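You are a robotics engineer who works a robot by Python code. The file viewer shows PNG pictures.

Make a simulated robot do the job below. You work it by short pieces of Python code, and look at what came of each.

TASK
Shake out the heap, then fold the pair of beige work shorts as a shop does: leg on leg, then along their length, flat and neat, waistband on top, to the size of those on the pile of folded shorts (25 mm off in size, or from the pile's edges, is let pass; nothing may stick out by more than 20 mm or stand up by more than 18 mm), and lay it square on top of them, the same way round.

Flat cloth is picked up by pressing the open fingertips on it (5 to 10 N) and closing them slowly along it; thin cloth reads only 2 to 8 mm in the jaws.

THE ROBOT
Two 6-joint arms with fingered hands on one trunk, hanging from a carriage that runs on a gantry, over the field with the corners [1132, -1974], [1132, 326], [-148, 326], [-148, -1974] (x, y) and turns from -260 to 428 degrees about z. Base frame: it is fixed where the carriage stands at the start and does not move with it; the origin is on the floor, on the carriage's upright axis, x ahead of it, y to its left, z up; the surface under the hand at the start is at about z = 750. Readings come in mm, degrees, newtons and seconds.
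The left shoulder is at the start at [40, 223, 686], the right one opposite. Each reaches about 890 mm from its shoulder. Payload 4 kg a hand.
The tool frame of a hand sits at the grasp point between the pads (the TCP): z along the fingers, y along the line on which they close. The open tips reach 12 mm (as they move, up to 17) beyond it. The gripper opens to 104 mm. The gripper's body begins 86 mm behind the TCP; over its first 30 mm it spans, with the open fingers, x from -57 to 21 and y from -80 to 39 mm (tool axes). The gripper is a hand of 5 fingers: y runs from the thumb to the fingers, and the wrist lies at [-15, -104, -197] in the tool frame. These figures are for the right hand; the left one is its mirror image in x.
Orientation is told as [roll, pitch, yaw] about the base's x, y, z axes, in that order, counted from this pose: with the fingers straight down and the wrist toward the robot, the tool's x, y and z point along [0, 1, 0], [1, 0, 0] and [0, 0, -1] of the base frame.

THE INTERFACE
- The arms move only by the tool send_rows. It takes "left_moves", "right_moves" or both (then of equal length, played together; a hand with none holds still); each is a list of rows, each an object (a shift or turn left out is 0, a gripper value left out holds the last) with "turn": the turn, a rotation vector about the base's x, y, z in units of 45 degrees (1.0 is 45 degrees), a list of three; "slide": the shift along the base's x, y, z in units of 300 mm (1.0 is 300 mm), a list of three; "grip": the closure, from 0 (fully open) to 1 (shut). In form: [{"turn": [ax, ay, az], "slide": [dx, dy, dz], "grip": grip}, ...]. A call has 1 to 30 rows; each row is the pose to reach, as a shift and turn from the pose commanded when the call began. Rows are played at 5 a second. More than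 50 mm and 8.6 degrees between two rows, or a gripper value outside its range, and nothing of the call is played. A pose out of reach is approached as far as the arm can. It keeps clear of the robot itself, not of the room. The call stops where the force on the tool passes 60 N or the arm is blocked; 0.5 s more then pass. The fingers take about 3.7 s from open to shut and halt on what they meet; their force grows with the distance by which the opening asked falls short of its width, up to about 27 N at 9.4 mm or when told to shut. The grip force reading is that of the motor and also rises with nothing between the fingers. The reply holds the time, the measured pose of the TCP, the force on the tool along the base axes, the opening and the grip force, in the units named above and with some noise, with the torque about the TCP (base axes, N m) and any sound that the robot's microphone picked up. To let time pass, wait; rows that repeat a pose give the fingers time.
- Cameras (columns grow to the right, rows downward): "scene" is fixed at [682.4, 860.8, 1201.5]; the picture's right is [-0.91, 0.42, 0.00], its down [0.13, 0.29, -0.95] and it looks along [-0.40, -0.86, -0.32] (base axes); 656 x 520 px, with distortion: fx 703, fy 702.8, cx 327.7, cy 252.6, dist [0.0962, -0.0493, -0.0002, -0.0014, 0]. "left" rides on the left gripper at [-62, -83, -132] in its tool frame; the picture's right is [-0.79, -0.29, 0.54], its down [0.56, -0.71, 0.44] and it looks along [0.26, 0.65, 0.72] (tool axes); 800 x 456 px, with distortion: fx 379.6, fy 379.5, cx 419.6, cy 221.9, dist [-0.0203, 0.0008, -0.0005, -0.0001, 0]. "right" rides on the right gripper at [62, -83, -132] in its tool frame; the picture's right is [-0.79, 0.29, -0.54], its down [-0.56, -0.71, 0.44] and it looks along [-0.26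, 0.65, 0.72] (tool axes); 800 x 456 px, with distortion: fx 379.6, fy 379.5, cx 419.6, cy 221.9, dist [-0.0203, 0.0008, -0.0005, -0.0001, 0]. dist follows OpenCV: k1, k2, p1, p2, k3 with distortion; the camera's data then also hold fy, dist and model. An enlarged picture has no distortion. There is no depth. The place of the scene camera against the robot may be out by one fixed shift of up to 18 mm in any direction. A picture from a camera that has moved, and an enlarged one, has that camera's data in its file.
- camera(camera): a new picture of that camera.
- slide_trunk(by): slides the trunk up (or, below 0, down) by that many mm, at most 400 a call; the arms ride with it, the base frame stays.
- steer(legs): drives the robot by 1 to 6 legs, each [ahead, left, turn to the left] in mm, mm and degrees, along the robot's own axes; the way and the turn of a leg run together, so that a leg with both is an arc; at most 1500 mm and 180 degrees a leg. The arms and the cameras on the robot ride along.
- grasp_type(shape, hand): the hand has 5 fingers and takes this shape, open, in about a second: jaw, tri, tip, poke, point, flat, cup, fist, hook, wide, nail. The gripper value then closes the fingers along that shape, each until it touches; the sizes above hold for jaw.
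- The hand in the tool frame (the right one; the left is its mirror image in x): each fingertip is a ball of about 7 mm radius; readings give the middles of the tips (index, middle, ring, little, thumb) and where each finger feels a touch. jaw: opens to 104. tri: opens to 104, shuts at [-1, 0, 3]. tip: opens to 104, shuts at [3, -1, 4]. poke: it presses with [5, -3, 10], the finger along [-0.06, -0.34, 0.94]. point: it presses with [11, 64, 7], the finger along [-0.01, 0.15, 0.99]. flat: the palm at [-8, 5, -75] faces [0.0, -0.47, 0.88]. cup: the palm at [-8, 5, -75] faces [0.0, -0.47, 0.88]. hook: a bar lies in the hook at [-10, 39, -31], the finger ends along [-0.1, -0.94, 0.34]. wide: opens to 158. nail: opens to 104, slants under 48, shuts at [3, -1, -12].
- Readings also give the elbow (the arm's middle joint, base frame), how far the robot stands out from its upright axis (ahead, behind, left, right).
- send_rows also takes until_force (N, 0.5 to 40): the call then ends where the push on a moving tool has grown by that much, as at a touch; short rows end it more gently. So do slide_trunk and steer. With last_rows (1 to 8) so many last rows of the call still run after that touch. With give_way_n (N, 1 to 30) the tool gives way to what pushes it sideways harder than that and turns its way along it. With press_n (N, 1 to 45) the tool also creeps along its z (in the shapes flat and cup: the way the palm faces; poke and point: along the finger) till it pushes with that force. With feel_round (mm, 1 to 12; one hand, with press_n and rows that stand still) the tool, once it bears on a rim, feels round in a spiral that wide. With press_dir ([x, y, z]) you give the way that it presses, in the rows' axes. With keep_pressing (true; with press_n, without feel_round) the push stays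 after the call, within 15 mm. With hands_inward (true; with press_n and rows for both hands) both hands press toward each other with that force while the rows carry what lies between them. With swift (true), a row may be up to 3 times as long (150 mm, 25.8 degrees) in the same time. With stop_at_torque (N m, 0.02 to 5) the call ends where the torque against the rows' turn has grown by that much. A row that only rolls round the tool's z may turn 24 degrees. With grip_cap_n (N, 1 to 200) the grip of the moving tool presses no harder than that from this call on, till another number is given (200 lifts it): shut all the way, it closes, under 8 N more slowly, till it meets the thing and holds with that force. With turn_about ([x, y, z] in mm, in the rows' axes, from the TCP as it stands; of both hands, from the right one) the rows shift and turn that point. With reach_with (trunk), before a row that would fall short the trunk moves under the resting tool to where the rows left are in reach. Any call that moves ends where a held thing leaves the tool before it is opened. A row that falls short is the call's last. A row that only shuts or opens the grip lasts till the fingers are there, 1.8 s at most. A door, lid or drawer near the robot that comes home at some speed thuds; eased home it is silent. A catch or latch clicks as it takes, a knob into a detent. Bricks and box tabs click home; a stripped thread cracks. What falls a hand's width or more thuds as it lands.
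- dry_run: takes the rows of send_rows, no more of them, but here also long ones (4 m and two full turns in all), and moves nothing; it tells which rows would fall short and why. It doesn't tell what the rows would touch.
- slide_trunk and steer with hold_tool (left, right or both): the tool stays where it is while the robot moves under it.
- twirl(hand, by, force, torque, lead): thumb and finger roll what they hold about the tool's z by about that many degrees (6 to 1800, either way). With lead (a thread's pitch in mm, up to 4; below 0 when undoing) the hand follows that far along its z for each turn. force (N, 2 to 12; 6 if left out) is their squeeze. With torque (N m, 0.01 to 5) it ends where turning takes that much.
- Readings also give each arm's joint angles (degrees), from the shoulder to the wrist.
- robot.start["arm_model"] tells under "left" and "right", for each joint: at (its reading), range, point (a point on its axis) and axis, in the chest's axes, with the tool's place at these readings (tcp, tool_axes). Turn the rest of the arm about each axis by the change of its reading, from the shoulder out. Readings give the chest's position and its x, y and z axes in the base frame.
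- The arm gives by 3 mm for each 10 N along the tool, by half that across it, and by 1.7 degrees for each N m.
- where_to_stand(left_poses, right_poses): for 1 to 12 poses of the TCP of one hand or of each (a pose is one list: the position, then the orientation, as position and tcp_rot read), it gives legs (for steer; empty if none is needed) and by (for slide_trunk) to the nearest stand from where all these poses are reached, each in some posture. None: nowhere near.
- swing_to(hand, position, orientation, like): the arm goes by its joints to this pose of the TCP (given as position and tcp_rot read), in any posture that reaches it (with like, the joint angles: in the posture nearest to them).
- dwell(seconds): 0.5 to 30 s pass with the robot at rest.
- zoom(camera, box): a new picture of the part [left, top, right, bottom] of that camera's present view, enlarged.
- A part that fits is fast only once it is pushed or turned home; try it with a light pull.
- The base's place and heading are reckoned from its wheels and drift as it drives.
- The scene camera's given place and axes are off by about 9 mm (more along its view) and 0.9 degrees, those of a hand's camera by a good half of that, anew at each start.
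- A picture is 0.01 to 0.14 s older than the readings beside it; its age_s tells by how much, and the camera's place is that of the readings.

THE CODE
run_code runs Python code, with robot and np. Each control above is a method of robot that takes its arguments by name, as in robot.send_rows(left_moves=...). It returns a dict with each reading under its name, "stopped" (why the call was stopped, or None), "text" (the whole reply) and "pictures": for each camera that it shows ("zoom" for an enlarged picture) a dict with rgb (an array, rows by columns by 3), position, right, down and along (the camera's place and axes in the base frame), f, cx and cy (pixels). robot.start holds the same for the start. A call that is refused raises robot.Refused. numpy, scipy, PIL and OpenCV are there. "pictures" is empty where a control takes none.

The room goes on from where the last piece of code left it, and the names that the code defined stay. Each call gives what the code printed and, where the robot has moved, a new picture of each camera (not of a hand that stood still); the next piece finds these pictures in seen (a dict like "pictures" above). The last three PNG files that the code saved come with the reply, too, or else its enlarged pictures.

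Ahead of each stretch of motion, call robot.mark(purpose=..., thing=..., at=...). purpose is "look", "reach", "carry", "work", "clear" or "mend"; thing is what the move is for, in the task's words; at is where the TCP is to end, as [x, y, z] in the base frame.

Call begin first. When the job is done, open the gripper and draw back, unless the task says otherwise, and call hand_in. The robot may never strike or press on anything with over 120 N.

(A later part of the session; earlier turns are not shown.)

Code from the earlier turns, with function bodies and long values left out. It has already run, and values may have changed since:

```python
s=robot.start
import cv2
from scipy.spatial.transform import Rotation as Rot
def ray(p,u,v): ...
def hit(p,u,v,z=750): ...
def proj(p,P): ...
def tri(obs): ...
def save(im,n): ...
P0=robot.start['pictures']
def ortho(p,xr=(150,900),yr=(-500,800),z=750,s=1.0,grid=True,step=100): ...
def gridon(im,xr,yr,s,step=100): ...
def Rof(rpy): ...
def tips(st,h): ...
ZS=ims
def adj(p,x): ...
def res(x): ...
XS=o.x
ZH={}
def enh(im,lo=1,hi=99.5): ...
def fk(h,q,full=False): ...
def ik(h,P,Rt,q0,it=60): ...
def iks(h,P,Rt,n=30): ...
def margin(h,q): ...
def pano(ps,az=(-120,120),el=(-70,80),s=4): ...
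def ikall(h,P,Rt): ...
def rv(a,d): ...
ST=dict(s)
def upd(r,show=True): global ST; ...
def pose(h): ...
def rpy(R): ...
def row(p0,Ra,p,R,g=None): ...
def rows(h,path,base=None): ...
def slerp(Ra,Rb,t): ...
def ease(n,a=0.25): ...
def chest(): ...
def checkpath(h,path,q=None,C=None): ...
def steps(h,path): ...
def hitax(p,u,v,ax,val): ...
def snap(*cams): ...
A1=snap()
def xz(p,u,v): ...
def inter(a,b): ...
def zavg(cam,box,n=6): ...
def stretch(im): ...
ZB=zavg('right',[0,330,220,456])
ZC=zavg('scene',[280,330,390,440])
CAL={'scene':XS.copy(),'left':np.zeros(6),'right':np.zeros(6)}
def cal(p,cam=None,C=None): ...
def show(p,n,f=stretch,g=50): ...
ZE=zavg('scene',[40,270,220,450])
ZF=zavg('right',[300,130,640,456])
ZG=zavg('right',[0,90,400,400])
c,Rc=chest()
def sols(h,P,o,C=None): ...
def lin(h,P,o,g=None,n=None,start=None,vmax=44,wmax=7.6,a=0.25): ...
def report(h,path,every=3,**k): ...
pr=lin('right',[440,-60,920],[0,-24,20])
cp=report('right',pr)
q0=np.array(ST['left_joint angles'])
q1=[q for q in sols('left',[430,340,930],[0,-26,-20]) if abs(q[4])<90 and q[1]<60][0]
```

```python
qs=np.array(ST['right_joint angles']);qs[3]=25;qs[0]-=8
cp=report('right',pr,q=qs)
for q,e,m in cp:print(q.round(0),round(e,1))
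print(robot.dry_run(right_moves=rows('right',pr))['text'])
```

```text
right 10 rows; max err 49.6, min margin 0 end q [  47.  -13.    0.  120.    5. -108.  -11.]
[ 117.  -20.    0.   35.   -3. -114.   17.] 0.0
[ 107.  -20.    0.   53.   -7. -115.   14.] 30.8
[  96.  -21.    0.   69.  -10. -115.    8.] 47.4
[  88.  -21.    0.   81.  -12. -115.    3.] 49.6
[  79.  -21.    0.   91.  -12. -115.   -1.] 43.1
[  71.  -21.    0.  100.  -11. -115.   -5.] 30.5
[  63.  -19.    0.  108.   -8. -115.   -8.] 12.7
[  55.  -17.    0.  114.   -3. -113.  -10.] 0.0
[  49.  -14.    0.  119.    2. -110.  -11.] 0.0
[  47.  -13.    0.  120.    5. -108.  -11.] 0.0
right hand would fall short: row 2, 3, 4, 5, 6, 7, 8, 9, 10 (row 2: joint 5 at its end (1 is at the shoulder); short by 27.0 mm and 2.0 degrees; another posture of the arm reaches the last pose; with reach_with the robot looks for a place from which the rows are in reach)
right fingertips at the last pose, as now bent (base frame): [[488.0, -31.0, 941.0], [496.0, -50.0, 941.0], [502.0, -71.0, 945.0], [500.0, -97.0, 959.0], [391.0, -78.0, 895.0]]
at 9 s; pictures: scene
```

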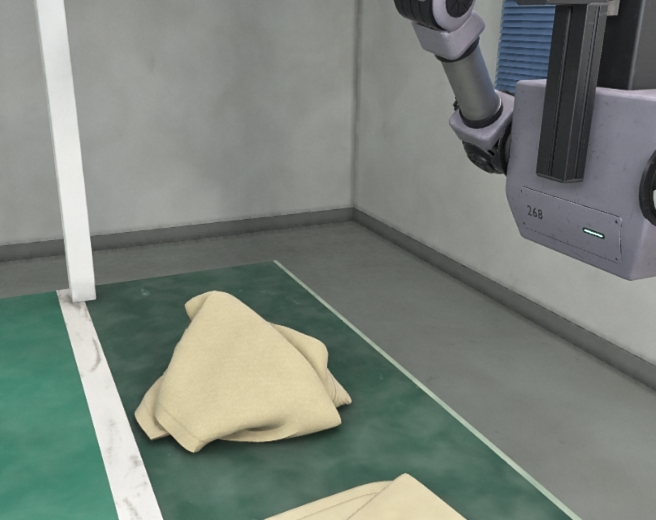

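```python
def fkw(h,q,C=None):
    c,Rc=C or chest();p,R=fk(h,q);return Rc@p+c,Rc@R
def nat(h,P,o,C=None):
    S=[q for q in sols(h,P,o,C) if abs(q[4])<110 and q[5]<5 and q[1]<95]
    return min(S,key=lambda q:abs(q[4])+abs(q[6])) if S else None
def resample(dense,n=None,vmax=44,wmax=7.6,a=0.25):
    # dense: list of (p,R[,g])
    ds=np.array([max(np.linalg.norm(b[0]-a_[0])/vmax,np.degrees(Rot.from_matrix(b[1]@a_[1].T).magnitude())/wmax,1e-6) for a_,b in zip(dense,dense[1:])])
    S=np.r_[0,np.cumsum(ds)]
    if n is None:
        n=1
        while np.diff(np.r_[0,ease(n,a)]).max()*S[-1]>1:n+=1
    out=[]
    for t in ease(n,a)*S[-1]:
        i=min(max(np.searchsorted(S,t)-1,0),len(ds)-1);f=min((t-S[i])/ds[i],1);A,B=dense[i],dense[i+1]
        w=(A[0]+(B[0]-A[0])*f,slerp(A[1],B[1],f))
        if len(B)>2: w+=((A[2]+(B[2]-A[2])*f) if len(A)>2 else B[2],)
        out.append(w)
    return out
def jpath(h,q1,n=None,P=None,o=None):
    q0=np.array(ST[h+'_joint angles']);p0,Ra=pose(h);pf,Rf=fkw(h,q0)
    dense=[]
    for t in np.linspace(0,1,60):
        p,R=fkw(h,q0+(q1-q0)*t);dense.append((p+(p0-pf)*(1-t),slerp(Ra@Rf.T,np.eye(3),t)@R))
    return resample(dense,n)
qr=nat('right',[440,-60,920],[0,-24,20]);pr=jpath('right',qr);print(len(pr),steps('right',pr),np.array([w[0] for w in pr]).round(0))
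ql=nat('left',[430,350,930],[0,-26,-20]);plh=jpath('left',ql);print(len(plh),steps('left',plh),np.array([w[0] for w in plh]).round(0))
n=max(len(pr),len(plh));pr=jpath('right',qr,n);plh=jpath('left',ql,n)
print(robot.dry_run(right_moves=rows('right',pr),left_moves=rows('left',plh))['text'])
```

```text
12 (np.float64(40.73252871971827), np.float64(4.975275434784249)) [[ 463.   50. 1236.]
 [ 484.   51. 1219.]
 [ 509.   49. 1188.]
 [ 526.   42. 1152.]
 [ 535.   31. 1114.]
 [ 534.   17. 1076.]
 [ 526.    1. 1039.]
 [ 511.  -14. 1005.]
 [ 491.  -30.  973.]
 [ 467.  -46.  945.]
 [ 449.  -55.  928.]
 [ 440.  -60.  920.]]
25 (np.float64(43.2187216072031), np.float64(6.5807603274155175)) [[ 231.  485. 1476.]
 [ 237.  500. 1472.]
 [ 246.  521. 1464.]
 [ 258.  546. 1453.]
 [ 274.  576. 1435.]
 [ 293.  606. 1411.]
 [ 312.  632. 1382.]
 [ 332.  653. 1350.]
 [ 353.  668. 1315.]
 [ 373.  677. 1278.]
 [ 392.  679. 1239.]
 [ 411.  675. 1200.]
 [ 427.  664. 1162.]
 [ 442.  647. 1125.]
 [ 454.  624. 1090.]
 [ 463.  597. 1058.]
 [ 469.  566. 1029.]
 [ 471.  531. 1003.]
 [ 469.  494.  981.]
 [ 464.  455.  962.]
 [ 456.  421.  949.]
 [ 447.  393.  940.]
 [ 440.  372.  935.]
 [ 434.  358.  932.]
 [ 430.  350.  930.]]
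every row is in reach
left fingertips at the last pose, as now bent (base frame): [[477.0, 321.0, 953.0], [485.0, 341.0, 953.0], [491.0, 361.0, 957.0], [488.0, 387.0, 971.0], [381.0, 368.0, 903.0]]
right fingertips at the last pose, as now bent (base frame): [[488.0, -31.0, 941.0], [496.0, -50.0, 941.0], [502.0, -71.0, 945.0], [500.0, -97.0, 959.0], [391.0, -78.0, 895.0]]
at 9 s; pictures: scene
```

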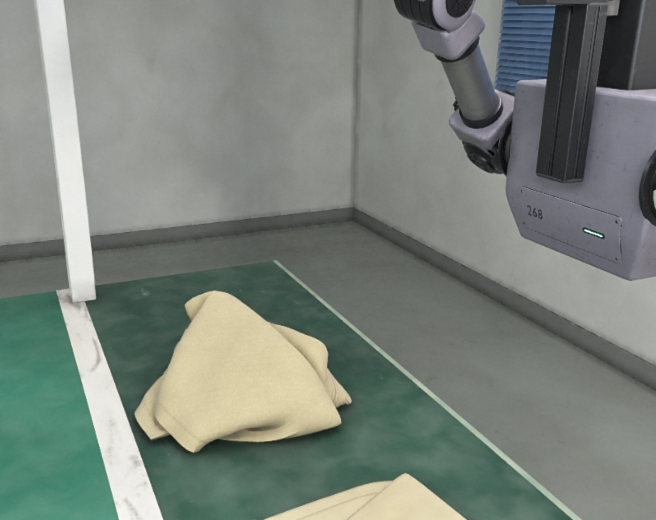

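```python
robot.mark(purpose='reach',thing='waistband of the beige work shorts',at=[430,350,930])
r=upd(robot.send_rows(right_moves=rows('right',pr),left_moves=rows('left',plh)))
if not r['stopped']:
    r=upd(robot.slide_trunk(by=305,hold_tool='both'))
A3=snap()
```

```text
t 14.5 stopped: None
  left [429.9, 349.5, 931.0] [0.3, -26.0, -19.9] F [0.3, -0.4, -0.3] open 103.7 gf 0.0 q [  44.   13.    0.  125.   31. -104.    3.]
  right [440.6, -59.8, 920.6] [-0.1, -23.8, 20.1] F [0.2, 0.1, -0.1] open 103.7 gf 0.1 q [  47.  -13.    0.  120.    5. -108.  -11.]
  base [-143.9, 94.7, 0.4] chest [-142.5, 99.3, 986.0]
  > left joints allow a turn about the tool's z of: [70.0, -90.0]
  > right joints allow a turn about the tool's z of: [10.0, -60.0]
t 16.8 stopped: None
  left [429.5, 349.7, 929.1] [0.1, -25.9, -19.9] F [0.3, -0.9, -0.5] open 103.7 gf 0.0 q [  40.   13.    0.  126.   30. -101.    2.]
  right [440.0, -59.8, 918.8] [0.0, -23.8, 20.0] F [0.9, -0.3, -0.3] open 103.7 gf 0.1 q [  44.  -13.    0.  121.    5. -106.  -12.]
  base [-144.0, 94.7, 0.4] chest [-142.8, 99.4, 1004.9]
  > right hand out of reach, approached as far as the arm can: row 1
at 17 s; pictures: scene, right, left
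```

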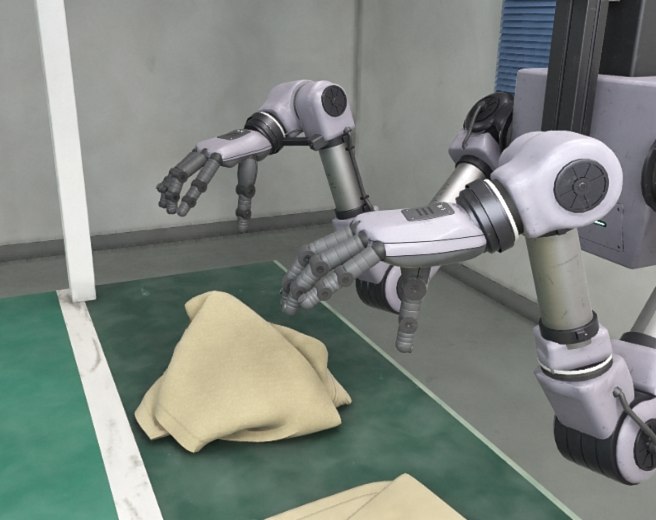

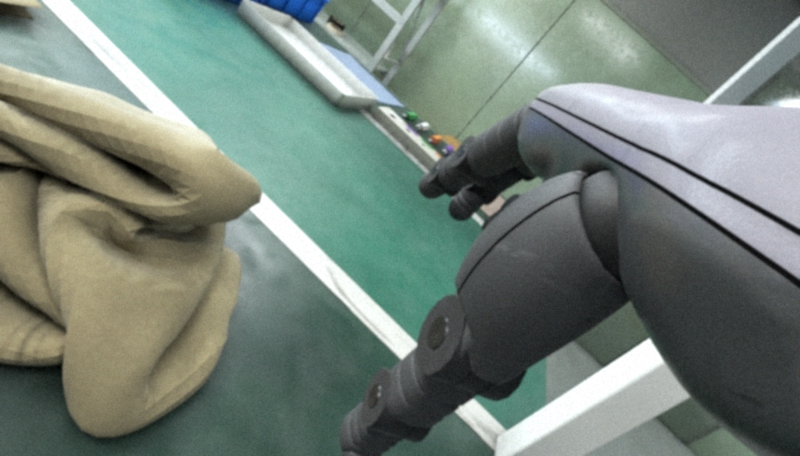

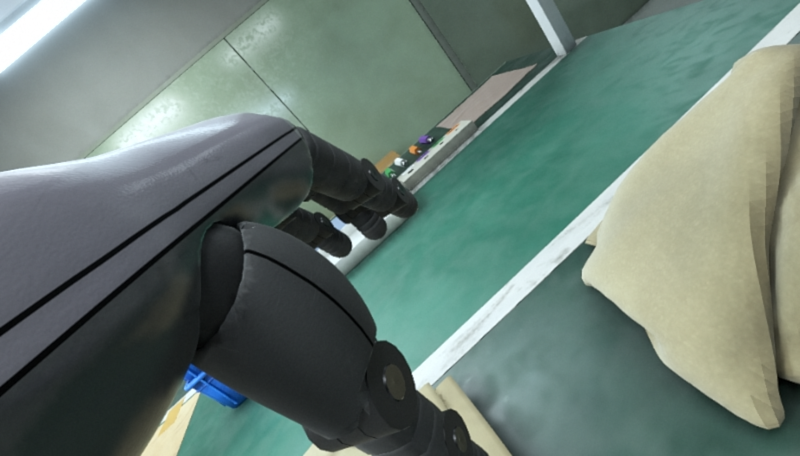

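```python
ZR3=zavg('right',[0,60,400,456]);ZL3=zavg('left',[400,0,800,456])
print(ST['right_elbow'],ST['left_elbow'])
r=upd(robot.slide_trunk(by=285))
A4=snap()
```

```text
[151.0, -45.0, 782.0] [137.0, 401.0, 769.0]
t 20.5 stopped: None
  left [430.0, 350.1, 1213.6] [0.2, -26.0, -19.9] F [-0.1, -0.6, -0.4] open 103.7 gf 0.1 q [  40.   13.    0.  126.   30. -101.    2.]
  right [440.4, -59.9, 1203.3] [0.0, -23.8, 20.0] F [0.3, 0.1, 0.0] open 103.7 gf 0.0 q [  43.  -13.    0.  121.    5. -105.  -12.]
  base [-144.0, 94.7, 0.4] chest [-142.5, 99.5, 1290.3]
at 21 s; pictures: scene, right, left, 090_zoom.png, 091_zoom.png, 092_zoom.png
```

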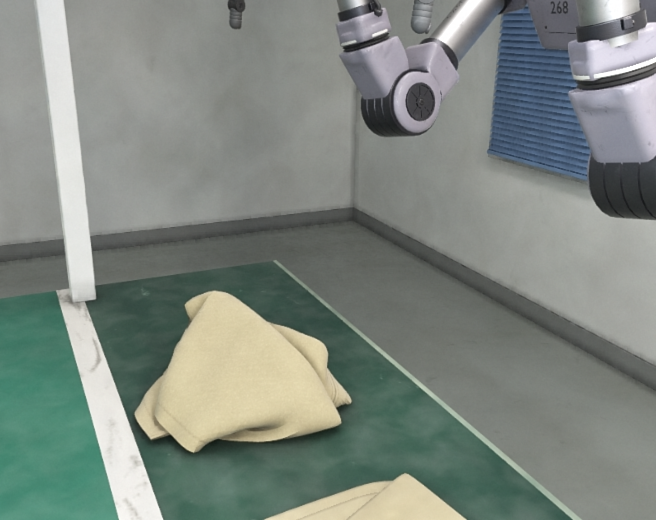

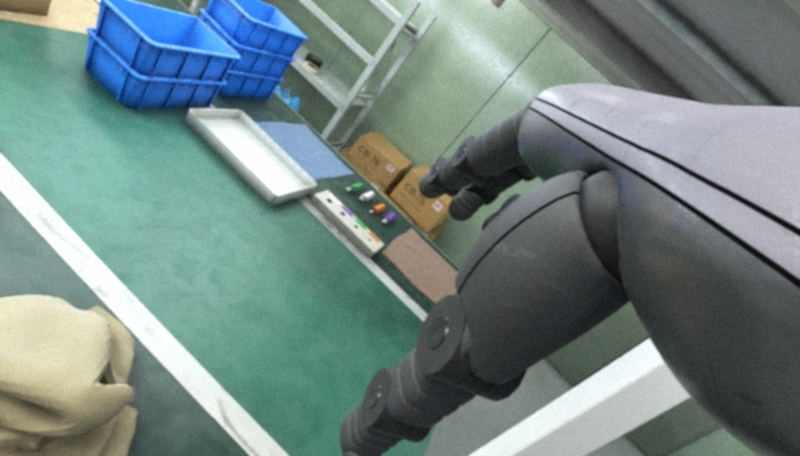

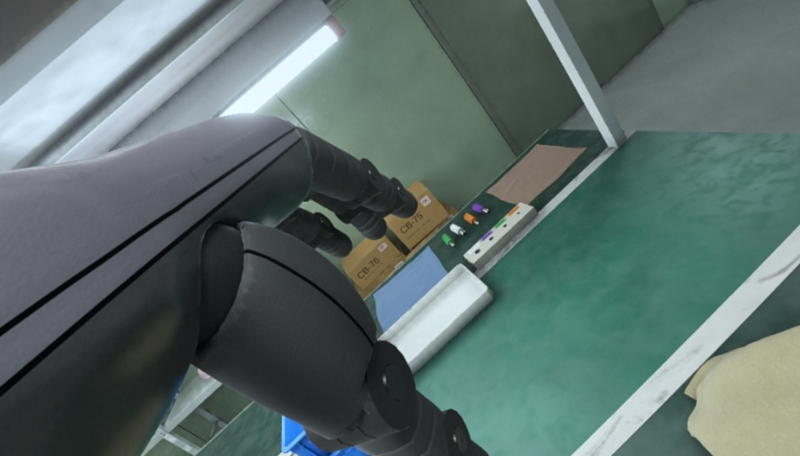

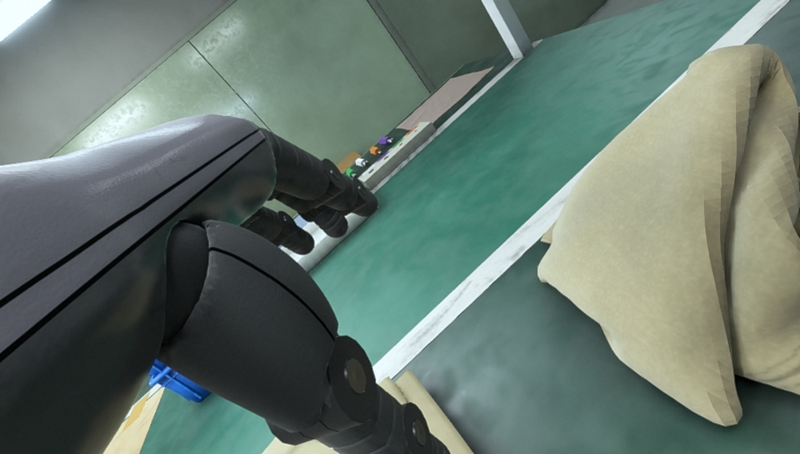

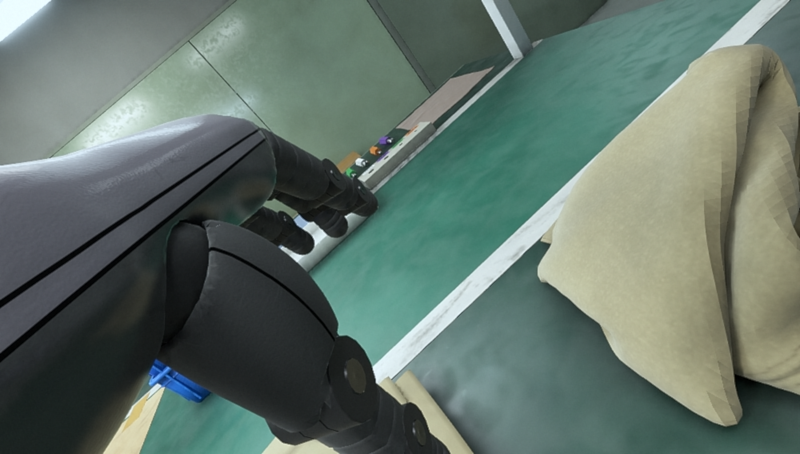

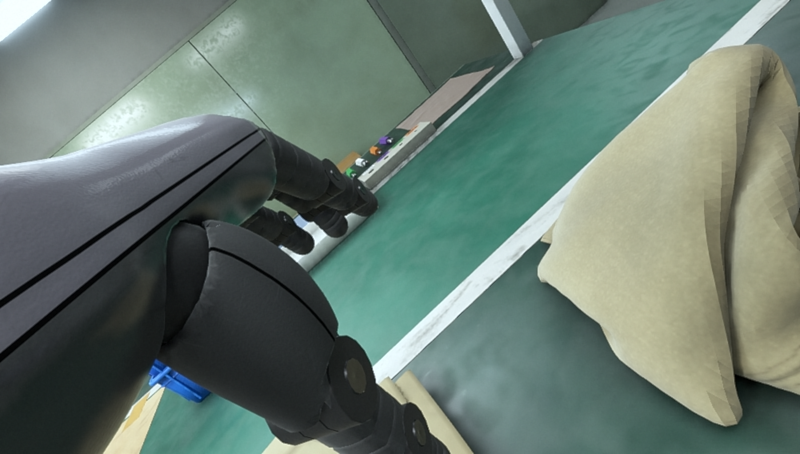

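```python
CAMT={}
for h in('left','right'):
    p=P0[h];P,R=np.array(s[h+'_position']),Rof(s[h+'_tcp_rot'])
    CAMT[h]={k:R.T@(np.array(p[k])-(P if k=='position' else 0)) for k in('position','right','down','along')}
MASK={'left':np.array([(0,170),(250,112),(300,122),(420,195),(415,218),(350,260),(400,350),(490,456),(0,456)]),
      'right':np.array([(800,100),(570,82),(415,175),(450,220),(455,290),(340,420),(340,456),(800,456)])}
def vcam(h,P,o):
    R=Rof(o) if len(np.shape(o))==1 else o
    p={k:v for k,v in P0[h].items() if k!='rgb'}
    for k,v in CAMT[h].items():p[k]=R@v+(np.array(P,float) if k=='position' else 0)
    return p
def vis(h,P,o,pts):
    uv=proj(vcam(h,P,o),pts)
    return [(int(u),int(v),'ok' if 5<u<795 and 5<v<451 and cv2.pointPolygonTest(MASK[h].astype(np.int32),(float(u),float(v)),True)<-5 else 'X') for u,v in uv]
pts=[[359,226,758],[350,185,760],[390,210,790],[374,102,755],[400,70,770]]
for P,o in(([345,250,880],[0,0,-30]),([350,270,880],[0,0,-30]),([350,260,850],[0,0,-25]),([350,280,900],[0,0,-30]),([340,290,900],[0,0,-30])):
    print(P,o,vis('left',P,o,pts),nat('left',P,o))
for P,o in(([330,10,880],[0,0,35]),([320,-10,900],[0,0,45]),([300,-10,920],[0,0,50]),([330,-30,900],[0,0,50])):
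    print(P,o,vis('right',P,o,pts),nat('right',P,o))
```

```text
[345, 250, 880] [0, 0, -30] [(520, 310, 'ok'), (560, 265, 'ok'), (479, 256, 'ok'), (588, 162, 'ok'), (572, 111, 'ok')] [  8.7 -15.5   0.  112.3   3.4 -89.1 -31.4]
[350, 270, 880] [0, 0, -30] [(541, 289, 'ok'), (581, 243, 'ok'), (499, 235, 'ok'), (607, 142, 'ok'), (590, 91, 'ok')] [  9.3 -10.9   0.  112.1   7.6 -89.4 -29.5]
[350, 260, 850] [0, 0, -25] [(522, 289, 'ok'), (572, 241, 'ok'), (481, 227, 'ok'), (613, 130, 'ok'), (599, 72, 'ok')] [  6.8 -14.    0.  108.4   2.4 -81.9 -27.4]
[350, 280, 900] [0, 0, -30] [(556, 286, 'ok'), (595, 242, 'ok'), (517, 234, 'ok'), (618, 146, 'ok'), (602, 98, 'ok')] [ 10.8  -9.1   0.  114.6   9.2 -93.  -28. ]
[340, 290, 900] [0, 0, -30] [(551, 268, 'ok'), (588, 226, 'ok'), (513, 219, 'ok'), (611, 134, 'ok'), (596, 87, 'ok')] [  9.2  -7.1   0.  116.8  11.2 -93.6 -27.2]
[330, 10, 880] [0, 0, 35] [(237, 92, 'ok'), (246, 133, 'ok'), (291, 79, 'ok'), (318, 220, 'ok'), (371, 238, 'ok')] None
[320, -10, 900] [0, 0, 45] [(282, 96, 'ok'), (284, 130, 'ok'), (330, 90, 'ok'), (334, 213, 'ok'), (378, 235, 'ok')] [  9.  -20.9   0.  116.1   5.3 -98.7 -44.3]
[300, -10, 920] [0, 0, 50] [(316, 118, 'ok'), (317, 149, 'ok'), (359, 115, 'ok'), (356, 226, 'ok'), (394, 248, 'ok')] [   9.   -21.6    0.   121.     6.8 -105.8  -47.7]
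[330, -30, 900] [0, 0, 50] [(290, 84, 'ok'), (289, 115, 'ok'), (336, 80, 'ok'), (330, 197, 'ok'), (371, 221, 'ok')] [  11.4  -13.8    0.   114.7   14.3 -101.1  -44.1]
at 21 s; pictures: none, as the robot has not moved
```

```python
def both(Lp=None,Rp=None,**k):
    a={}
    if Lp is not None:a['left_moves']=rows('left',Lp)
    if Rp is not None:a['right_moves']=rows('right',Rp)
    return a
def go(Lp=None,Rp=None,show=True,**k):
    return upd(robot.send_rows(**both(Lp,Rp),**k),show)
def dry(Lp=None,Rp=None):
    t=robot.dry_run(**both(Lp,Rp))['text'];print('\n'.join(l for l in t.split('\n') if 'fingertips' not in l));return 'every row is in reach' in t
pl_=jpath('left',nat('left',[350,275,880],[0,0,-30]));pr_=jpath('right',nat('right',[330,-30,900],[0,0,50]));n=max(len(pl_),len(pr_))
pl_=jpath('left',nat('left',[350,275,880],[0,0,-30]),n);pr_=jpath('right',nat('right',[330,-30,900],[0,0,50]),n)
print(np.array([w[0] for w in pl_]).round(0)[::2])
if dry(pl_,pr_):
    robot.mark(purpose='reach',thing='waistband corner of the beige work shorts',at=[350,275,880])
    go(pl_,pr_)
    A5=snap()
    ZL5=zavg('left',[440,100,720,380]);ZR5=zavg('right',[180,30,460,300])
    show(ZL5,'z0.png');show(ZR5,'z1.png')
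```

```text
[[ 432.  348. 1199.]
 [ 433.  334. 1123.]
 [ 420.  317. 1039.]
 [ 393.  298.  958.]
 [ 358.  279.  892.]]
right hand would fall short: row 6, 7, 8, 9, 10 (row 6: the arm would meet the robot's body; short by 8.0 mm and 1.0 degrees; another posture of the arm reaches the last pose; with reach_with the robot looks for a place from which the rows are in reach)
at 21 s; pictures: scene
```

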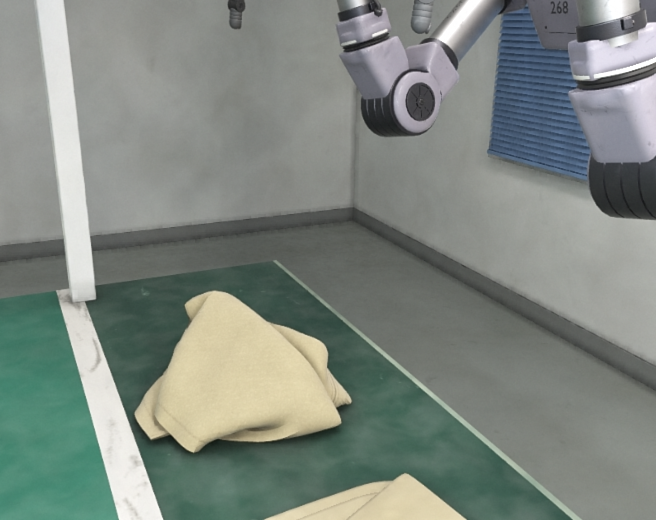

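```python
import re
def probe(h,qs):
    path=[fkw(h,np.array(q,float)) for q in qs]
    t=robot.dry_run(**{h+'_moves':rows(h,path)})['text'].split('\n')[0]
    m=re.search(r'short: row (\d+)',t)
    return (int(m.group(1))-1,t[t.find('('):][:70]) if m else (None,t)
for q1,q4 in((-10,110),(0,110),(10,110),(10,80),(25,90),(45,90),(70,60)):
    q0=np.array(ST['right_joint angles']);qa=np.array([q1,0,0,q4,10,-80,-30.])
    qs=[q0+(qa-q0)*t for t in(.25,.5,.75,1)]+[[q1,q2,0,q4,10,-80,-30] for q2 in range(-2,-23,-1)]
    i,t=probe('right',qs);print(q1,q4,qs[i] if i is not None else None,t)
```

```text
-10 110 [-10, -12, 0, 110, 10, -80, -30] (row 15: the arm would meet the robot's body; short by 5.0 mm and 1.0 
0 110 [0, -12, 0, 110, 10, -80, -30] (row 15: the arm would meet the robot's body; short by 5.0 mm and 1.0 
10 110 [10, -12, 0, 110, 10, -80, -30] (row 15: the arm would meet the robot's body; short by 7.0 mm and 1.0 
10 80 [10, -12, 0, 80, 10, -80, -30] (row 15: the arm would meet the robot's body; short by 10.0 mm and 1.0
25 90 [25, -15, 0, 90, 10, -80, -30] (row 18: the arm would meet the robot's body; short by 12.0 mm and 1.0
45 90 [45, -22, 0, 90, 10, -80, -30] (row 25: the arm would meet the robot's body; short by 13.0 mm and 1.0
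70 60 None every row is in reach
at 21 s; pictures: scene
```

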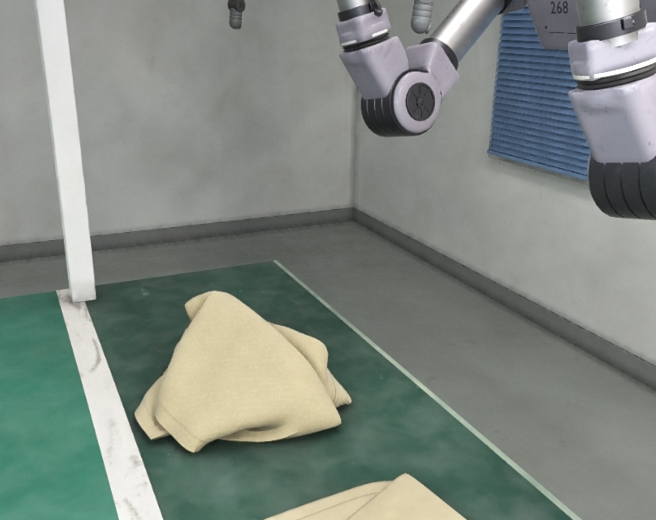

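```python
def selfok(q,m=0.5): return q[1]>=np.interp(q[0],[-66,10,25,45,55],[-11,-11,-14,-21,-23])+m
def flip(h,P,o,C=None,mm=2):
    S=[q for q in sols(h,P,o,C) if q[5]>0 and q[1]<95 and selfok(q) and margin(h,q)>mm]
    return max(S,key=lambda q:margin(h,q)) if S else None
for cz in(1180,1290):
  for yaw in(0,20,45,70,90,120):
    print('chest',cz,'yaw',yaw,' cols y=200..-500 step 50')
    for x in range(700,-1,-100):
        line=''
        for y in range(200,-501,-50):
            S=[q for q in ikall('right',[x,y,760-cz],Rof([0,0,yaw])) if margin('right',q)>2 and selfok(q) and q[1]<95]
            n=any(q[5]<0 for q in S);f=any(q[5]>0 and q[4]*q[6]<0 and q[4]<0 for q in S);g=any(q[5]>0 for q in S)
            line+=('B' if n and g else 'N' if n else 'f' if f else 'g' if g else '.')+('|' if y==0 else '')
        print('%3d'%x,line)
```

```text
chest 1180 yaw 0  cols y=200..-500 step 50
700 ...g.|.NNNNBBBB.
600 .....|...NNNNBBB
500 .....|....NNNNNB
400 .....|....BBBBBg
300 .....|....BBN...
200 .....|..........
100 .....|..........
  0 .....|..........
chest 1180 yaw 20  cols y=200..-500 step 50
700 .....|NNBBBBBB..
600 .....|..NBBBBBBB
500 .....|..fBBBBBBB
400 .....|..f.NNNBBf
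300 .....|....gB....
200 .....|..........
100 .....|..........
  0 .....|..........
chest 1180 yaw 45  cols y=200..-500 step 50
700 ....B|BBBBBN....
600 .....|fBBBBBBBBB
500 .....|ffBBBBBBBB
400 .....|fffBBBBBBB
300 .....|.fffBB....
200 .....|..f.g.....
100 .....|..........
  0 .....|..........
chest 1180 yaw 70  cols y=200..-500 step 50
700 .....|..........
600 .ffff|BBBBBBBB..
500 ....f|ffBBBBBBBB
400 .....|ffBBBBBBBB
300 .....|ffBBBBf...
200 .....|fffff.....
100 .....|...f......
  0 .....|..........
chest 1180 yaw 90  cols y=200..-500 step 50
700 .....|..........
600 ..ffB|BBBBBBN...
500 ....f|fBBBBBBBBB
400 .....|ffffBBBBBB
300 .....|fffBBBBBBB
200 .....|fffff.....
100 .....|.fff......
  0 .....|..........
chest 1180 yaw 120  cols y=200..-500 step 50
700 .....|..........
600 .....|..........
500 ..fff|f.......f.
400 .....|..........
300 .....|....ffBBBB
200 .....|...fBBf...
100 .....|..fff.....
  0 .....|...f......
chest 1290 yaw 0  cols y=200..-500 step 50
700 .....|..NNNB....
600 .....|...NNNBBBB
500 .....|....NNNNBB
400 .....|....NNNNNB
300 .....|....NBBBBN
200 .....|....NNNN..
100 .....|..........
  0 .....|..........
chest 1290 yaw 20  cols y=200..-500 step 50
700 .....|..NN......
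600 .....|..BBBBBBBN
500 .....|..fBBBBBBB
400 .....|..fBBBBBBB
300 .....|..fBNNBBBB
200 .....|..f.NBNB..
100 .....|..f.......
  0 .....|..........
chest 1290 yaw 45  cols y=200..-500 step 50
700 .....|..........
600 ....f|fBBBBBBB..
500 .....|ffBBBBBBBB
400 .....|ffBBBBBBBB
300 .....|fffBBBBBBB
200 .....|fffBBBBBff
100 .....|.ffBf.....
  0 .....|..........
chest 1290 yaw 70  cols y=200..-500 step 50
700 .....|..........
600 ...fB|BBBBBN....
500 ....f|fBBBBBBBB.
400 .....|ffBBBBBBBB
300 .....|ffBBBBBBBB
200 .....|ffBBBBBBBB
100 .....|ffBBBf....
  0 .....|..........
chest 1290 yaw 90  cols y=200..-500 step 50
700 .....|..........
600 .....|..........
500 ...ff|fBBBBBBB..
400 ....f|ffBBBBBBBB
300 .....|ffBBBBBBBB
200 .....|ffBBBBBBBB
100 .....|ffBBBBf...
  0 .....|.ff.......
chest 1290 yaw 120  cols y=200..-500 step 50
700 .....|..........
600 .....|..........
500 ...ff|BBBBBBB...
400 ....f|ffffffffBB
300 .....|fffffBBBBB
200 .....|ffffBBBBBB
100 .....|fffBBBBBBB
  0 .....|.ffBBf....
at 21 s; pictures: none, as the robot has not moved
```

```python
def jshow(h,q1,q0=None,n=9):
    q0=np.array(ST[h+'_joint angles']) if q0 is None else q0;c,Rc=chest()
    print(h,q0.round(0),'->',q1.round(0))
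    for t in np.linspace(0,1,n):
        p,R,pts,_=fk(h,q0+(q1-q0)*t,True);print('  tcp',(Rc@p+c).round(0),'wrist',(Rc@pts[5]+c).round(0),'rpy',rpy(Rc@R).round(0))
qL=flip('left',[345,262,880],[0,0,-38]);qR=flip('right',[325,-10,890],[0,0,45])
jshow('left',qL);jshow('right',qR)
print(vis('left',[345,262,880],[0,0,-38],pts),vis('right',[325,-10,890],[0,0,45],pts))
for y in(-20,-30,-40,-50):print(y,flip('left',[372,212,755],[0,0,y],mm=0))
```

```text
left [  40.   13.    0.  126.   30. -101.    2.] -> [  10.   14.    0.  102. -145.   81.  147.]
  tcp [ 430.  350. 1214.] wrist [ 265.  425. 1346.] rpy [  0. -26. -20.]
  tcp [ 473.  414. 1257.] wrist [ 260.  432. 1323.] rpy [-17. -43.  15.]
  tcp [ 473.  468. 1315.] wrist [ 253.  429. 1301.] rpy [-42. -58.  49.]
  tcp [ 448.  466. 1370.] wrist [ 249.  419. 1278.] rpy [-80. -70.  88.]
  tcp [ 429.  399. 1387.] wrist [ 250.  402. 1253.] rpy [-144.  -79.  144.]
  tcp [ 431.  301. 1332.] wrist [ 254.  382. 1221.] rpy [ 106.  -79. -120.]
  tcp [ 437.  226. 1201.] wrist [ 261.  363. 1182.] rpy [ 44. -61. -73.]
  tcp [ 415.  213. 1030.] wrist [ 268.  347. 1133.] rpy [ 15. -34. -53.]
  tcp [345. 262. 880.] wrist [ 272.  338. 1077.] rpy [  0.  -0. -38.]
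right [  43.  -13.    0.  121.    5. -105.  -12.] -> [   9.    6.    0.  107. -149.   87.  142.]
  tcp [ 441.  -59. 1203.] wrist [ 281. -134. 1341.] rpy [  0. -24.  20.]
  tcp [ 480. -143. 1232.] wrist [ 273. -143. 1317.] rpy [ 12. -38. -16.]
  tcp [ 477. -212. 1287.] wrist [ 264. -145. 1295.] rpy [ 31. -55. -48.]
  tcp [ 451. -220. 1352.] wrist [ 258. -139. 1273.] rpy [ 67. -71. -86.]
  tcp [ 432. -154. 1384.] wrist [ 255. -129. 1249.] rpy [ 152.  -80. -162.]
  tcp [ 433.  -50. 1339.] wrist [ 256. -116. 1220.] rpy [-115.  -74.  122.]
  tcp [ 435.   31. 1210.] wrist [ 259. -104. 1183.] rpy [-57. -59.  82.]
  tcp [ 405.   44. 1038.] wrist [ 262.  -96. 1138.] rpy [-20. -34.  60.]
  tcp [325. -10. 890.] wrist [ 262.  -95. 1087.] rpy [-0.  0. 45.]
[(521, 295, 'ok'), (554, 246, 'ok'), (475, 246, 'ok'), (566, 149, 'ok'), (545, 104, 'ok')] [(280, 88, 'ok'), (282, 123, 'ok'), (329, 82, 'ok'), (333, 208, 'ok'), (378, 231, 'ok')]
-20 None
-30 [   8.9    1.6    0.    82.1 -157.7   59.7  144. ]
-40 [  11.     2.9    0.    78.2 -150.7   62.2  132.4]
-50 [  13.6    3.9    0.    73.9 -145.2   65.7  121.2]
at 21 s; pictures: none, as the robot has not moved
```

```python
qa=nat('left',[410,335,990],[0,-18,-22]);qb=nat('right',[410,-85,990],[0,-18,22]);print(qa,qb)
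jshow('left',qL,qa,7);jshow('right',qR,qb,7)
pl_=jpath('left',qa);pr_=jpath('right',qb);n=max(len(pl_),len(pr_));pl_=jpath('left',qa,n);pr_=jpath('right',qb,n)
dry(pl_,pr_)
```

```text
[ 13.8   6.7   0.  120.   23.6 -80.1 -12.9] [ 14.6  -5.9   0.  120.   13.1 -82.8 -18.3]
left [ 14.   7.   0. 120.  24. -80. -13.] -> [  10.   14.    0.  102. -145.   81.  147.]
  tcp [410. 335. 990.] wrist [ 267.  409. 1145.] rpy [  0. -18. -22.]
  tcp [ 463.  427. 1073.] wrist [ 254.  417. 1153.] rpy [ -3. -41.  10.]
  tcp [ 463.  446. 1187.] wrist [ 244.  410. 1159.] rpy [-14. -68.  26.]
  tcp [ 444.  363. 1248.] wrist [ 241.  391. 1158.] rpy [ 51. -84. -52.]
  tcp [ 430.  247. 1187.] wrist [ 246.  368. 1145.] rpy [ 53. -66. -75.]
  tcp [ 406.  203. 1031.] wrist [ 257.  348. 1117.] rpy [ 18. -38. -58.]
  tcp [345. 262. 880.] wrist [ 272.  338. 1077.] rpy [  0.  -0. -38.]
right [ 15.  -6.   0. 120.  13. -83. -18.] -> [   9.    6.    0.  107. -149.   87.  142.]
  tcp [410. -85. 990.] wrist [ 267. -159. 1145.] rpy [  0. -18.  22.]
  tcp [ 459. -186. 1070.] wrist [ 252. -168. 1153.] rpy [  2. -40. -11.]
  tcp [ 456. -212. 1190.] wrist [ 240. -162. 1160.] rpy [ 12. -69. -28.]
  tcp [ 435. -126. 1260.] wrist [ 236. -145. 1160.] rpy [-83. -84.  81.]
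  tcp [ 419.   -2. 1203.] wrist [ 239. -123. 1149.] rpy [-65. -65.  87.]
  tcp [ 391.   48. 1043.] wrist [ 249. -104. 1124.] rpy [-24. -39.  65.]
  tcp [325. -10. 890.] wrist [ 262.  -95. 1087.] rpy [-0.  0. 45.]
every row is in reach
at 21 s; pictures: scene
```

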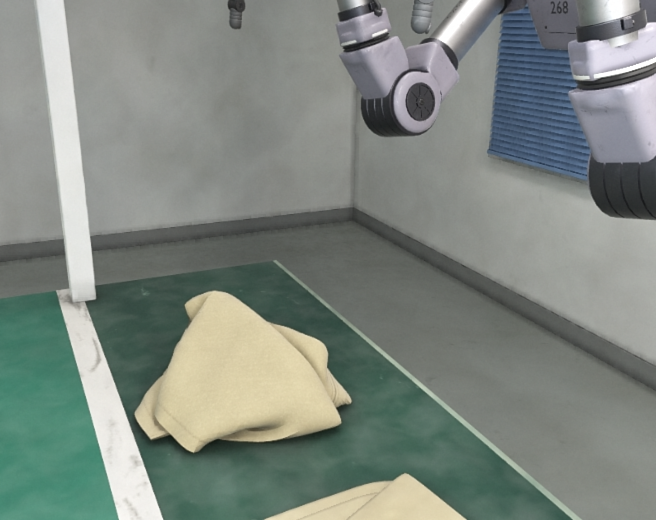

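```python
robot.mark(purpose='reach',thing='waistband corners of the beige work shorts',at=[345,262,880])
r=go(pl_,pr_)
A5=snap()
try:
    upd(robot.swing_to(hand='left',position=[345,262,880],orientation=[0,0,-38],like=[float(v) for v in qL]))
    robot.mark(purpose='reach',thing='waistband corners of the beige work shorts',at=[325,-10,890])
    upd(robot.swing_to(hand='right',position=[325,-10,890],orientation=[0,0,45],like=[float(v) for v in qR]))
except robot.Refused as e: print('refused',e)
A6=snap()
```

```text
t 22.4 stopped: None
  left [410.0, 334.1, 990.3] [-0.1, -18.0, -21.8] F [0.3, -0.3, -0.1] open 103.7 gf 0.2 q [ 14.   6.   0. 120.  23. -80. -13.]
  right [410.2, -85.2, 990.5] [0.1, -18.2, 22.1] F [-0.2, 0.0, -0.4] open 103.7 gf 0.1 q [ 15.  -6.   0. 120.  14. -83. -18.]
  base [-144.0, 94.7, 0.4] chest [-142.4, 99.4, 1289.4]
  > left joints allow a turn about the tool's z of: [80.0, -30.0]
  > right joints allow a turn about the tool's z of: [10.0, -80.0]
t 26.9 stopped: None
  left [344.8, 262.6, 880.1] [0.0, 0.0, -38.2] F [-0.1, -0.2, 0.3] open 103.7 gf 0.0 q [  10.   14.    0.  102. -145.   81.  147.]
  right [409.4, -84.7, 990.9] [0.1, -18.1, 22.1] F [0.2, 0.0, -0.1] open 103.7 gf 0.1 q [ 15.  -6.   0. 120.  14. -83. -18.]
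  base [-143.9, 94.7, 0.4] chest [-142.5, 99.5, 1289.9]
t 31.4 stopped: None
  left [345.0, 262.1, 880.3] [0.1, 0.0, -38.3] F [-0.4, 0.1, 0.5] open 103.7 gf 0.0 q [  10.   14.    0.  102. -145.   81.  147.]
  right [325.0, -10.4, 889.8] [0.3, 0.0, 44.7] F [0.2, 0.1, -0.1] open 103.7 gf 0.1 q [   9.    6.    0.  106. -149.   87.  142.]
  base [-144.0, 94.7, 0.4] chest [-142.5, 99.4, 1290.0]
at 31 s; pictures: scene, right, left
```

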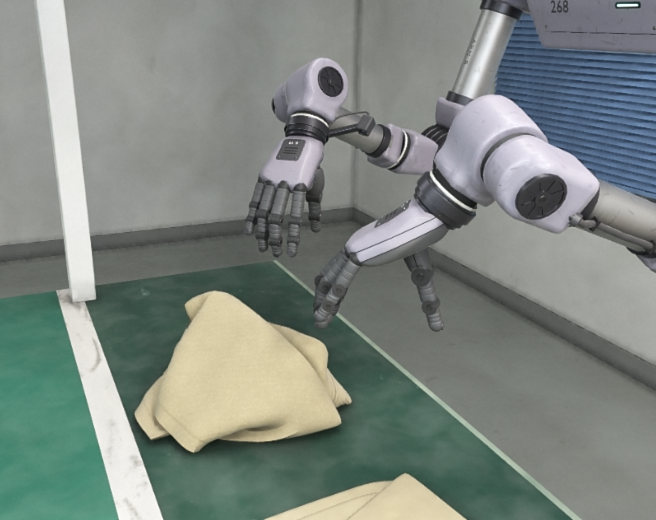

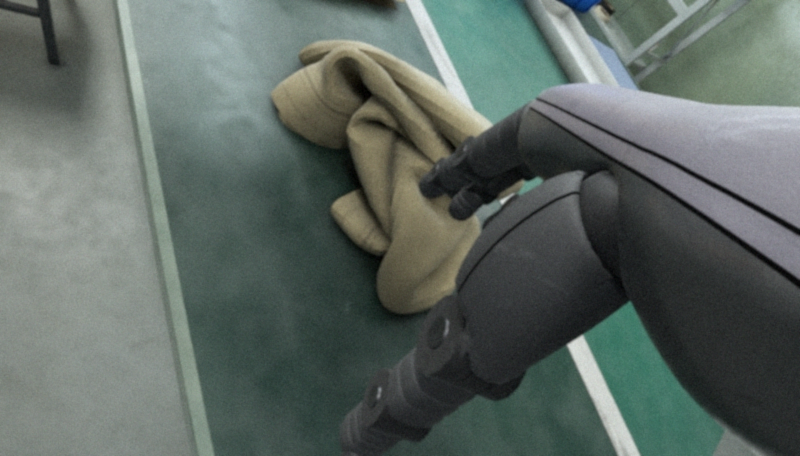

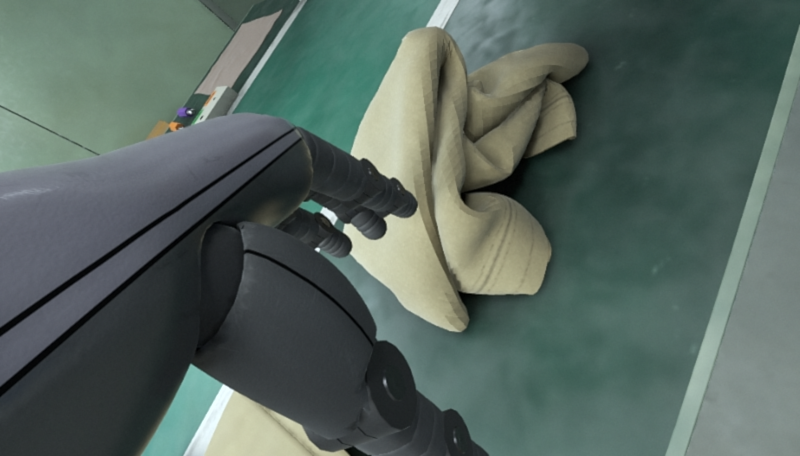

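```python
ZL6=zavg('left',[420,30,660,340]);ZR6=zavg('right',[240,30,480,320])
ZL6=zavg('left',[380,150,680,320]);ZL6b=zavg('left',[400,30,700,200]);ZR6=zavg('right',[200,50,580,270])
show(ZL6,'z0.png');show(ZL6b,'z1.png');show(ZR6,'z2.png')
```

```text
at 31 s; pictures: z0.png, z1.png, z2.png
```

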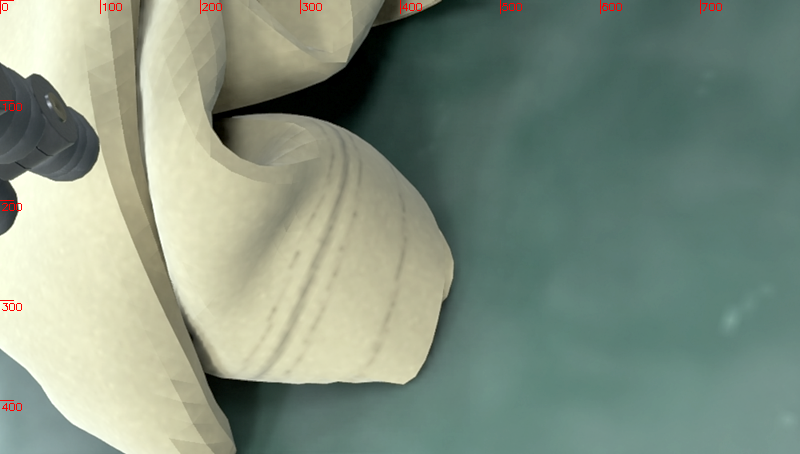

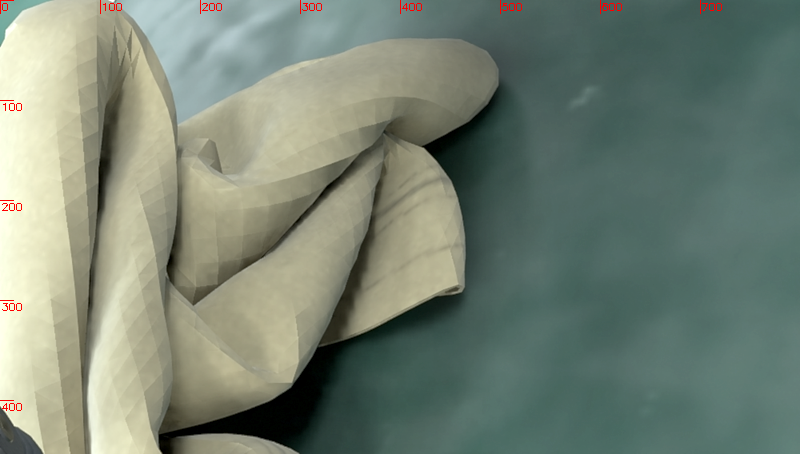

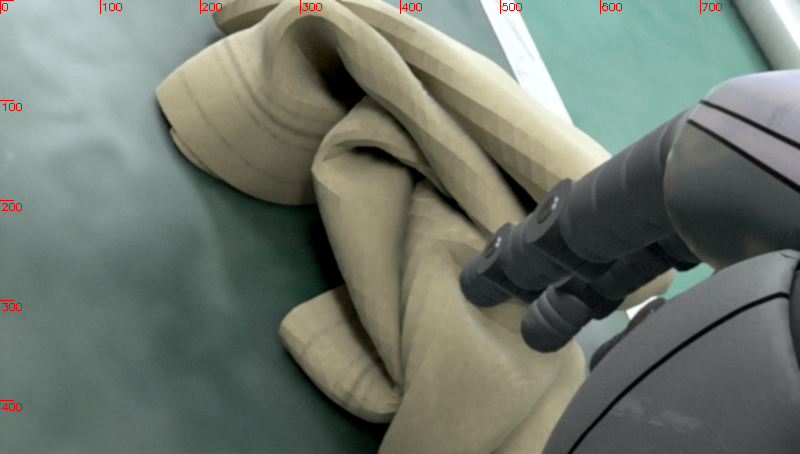

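```python
ZS6=zavg('scene',[220,170,470,370],3);ZLF=zavg('left',[0,0,800,456]);ZRF=zavg('right',[0,0,800,456])
im=ZS6['rgb'].copy()
for h in('left','right'):
    for u,v in proj(cal(ZS6),tips(ST,h)):cv2.circle(im,(int(u),int(v)),2,(255,0,0),-1)
save(im,'z0.png')
a=ortho(cal(ZLF),(220,680),(-100,450),s=1.6,step=50);b=ortho(cal(ZRF),(220,680),(-100,450),s=1.6,step=50)
save(enh(a),'z1.png');save(enh(b),'z2.png')
```

```text
at 31 s; pictures: z0.png, z1.png, z2.png
```

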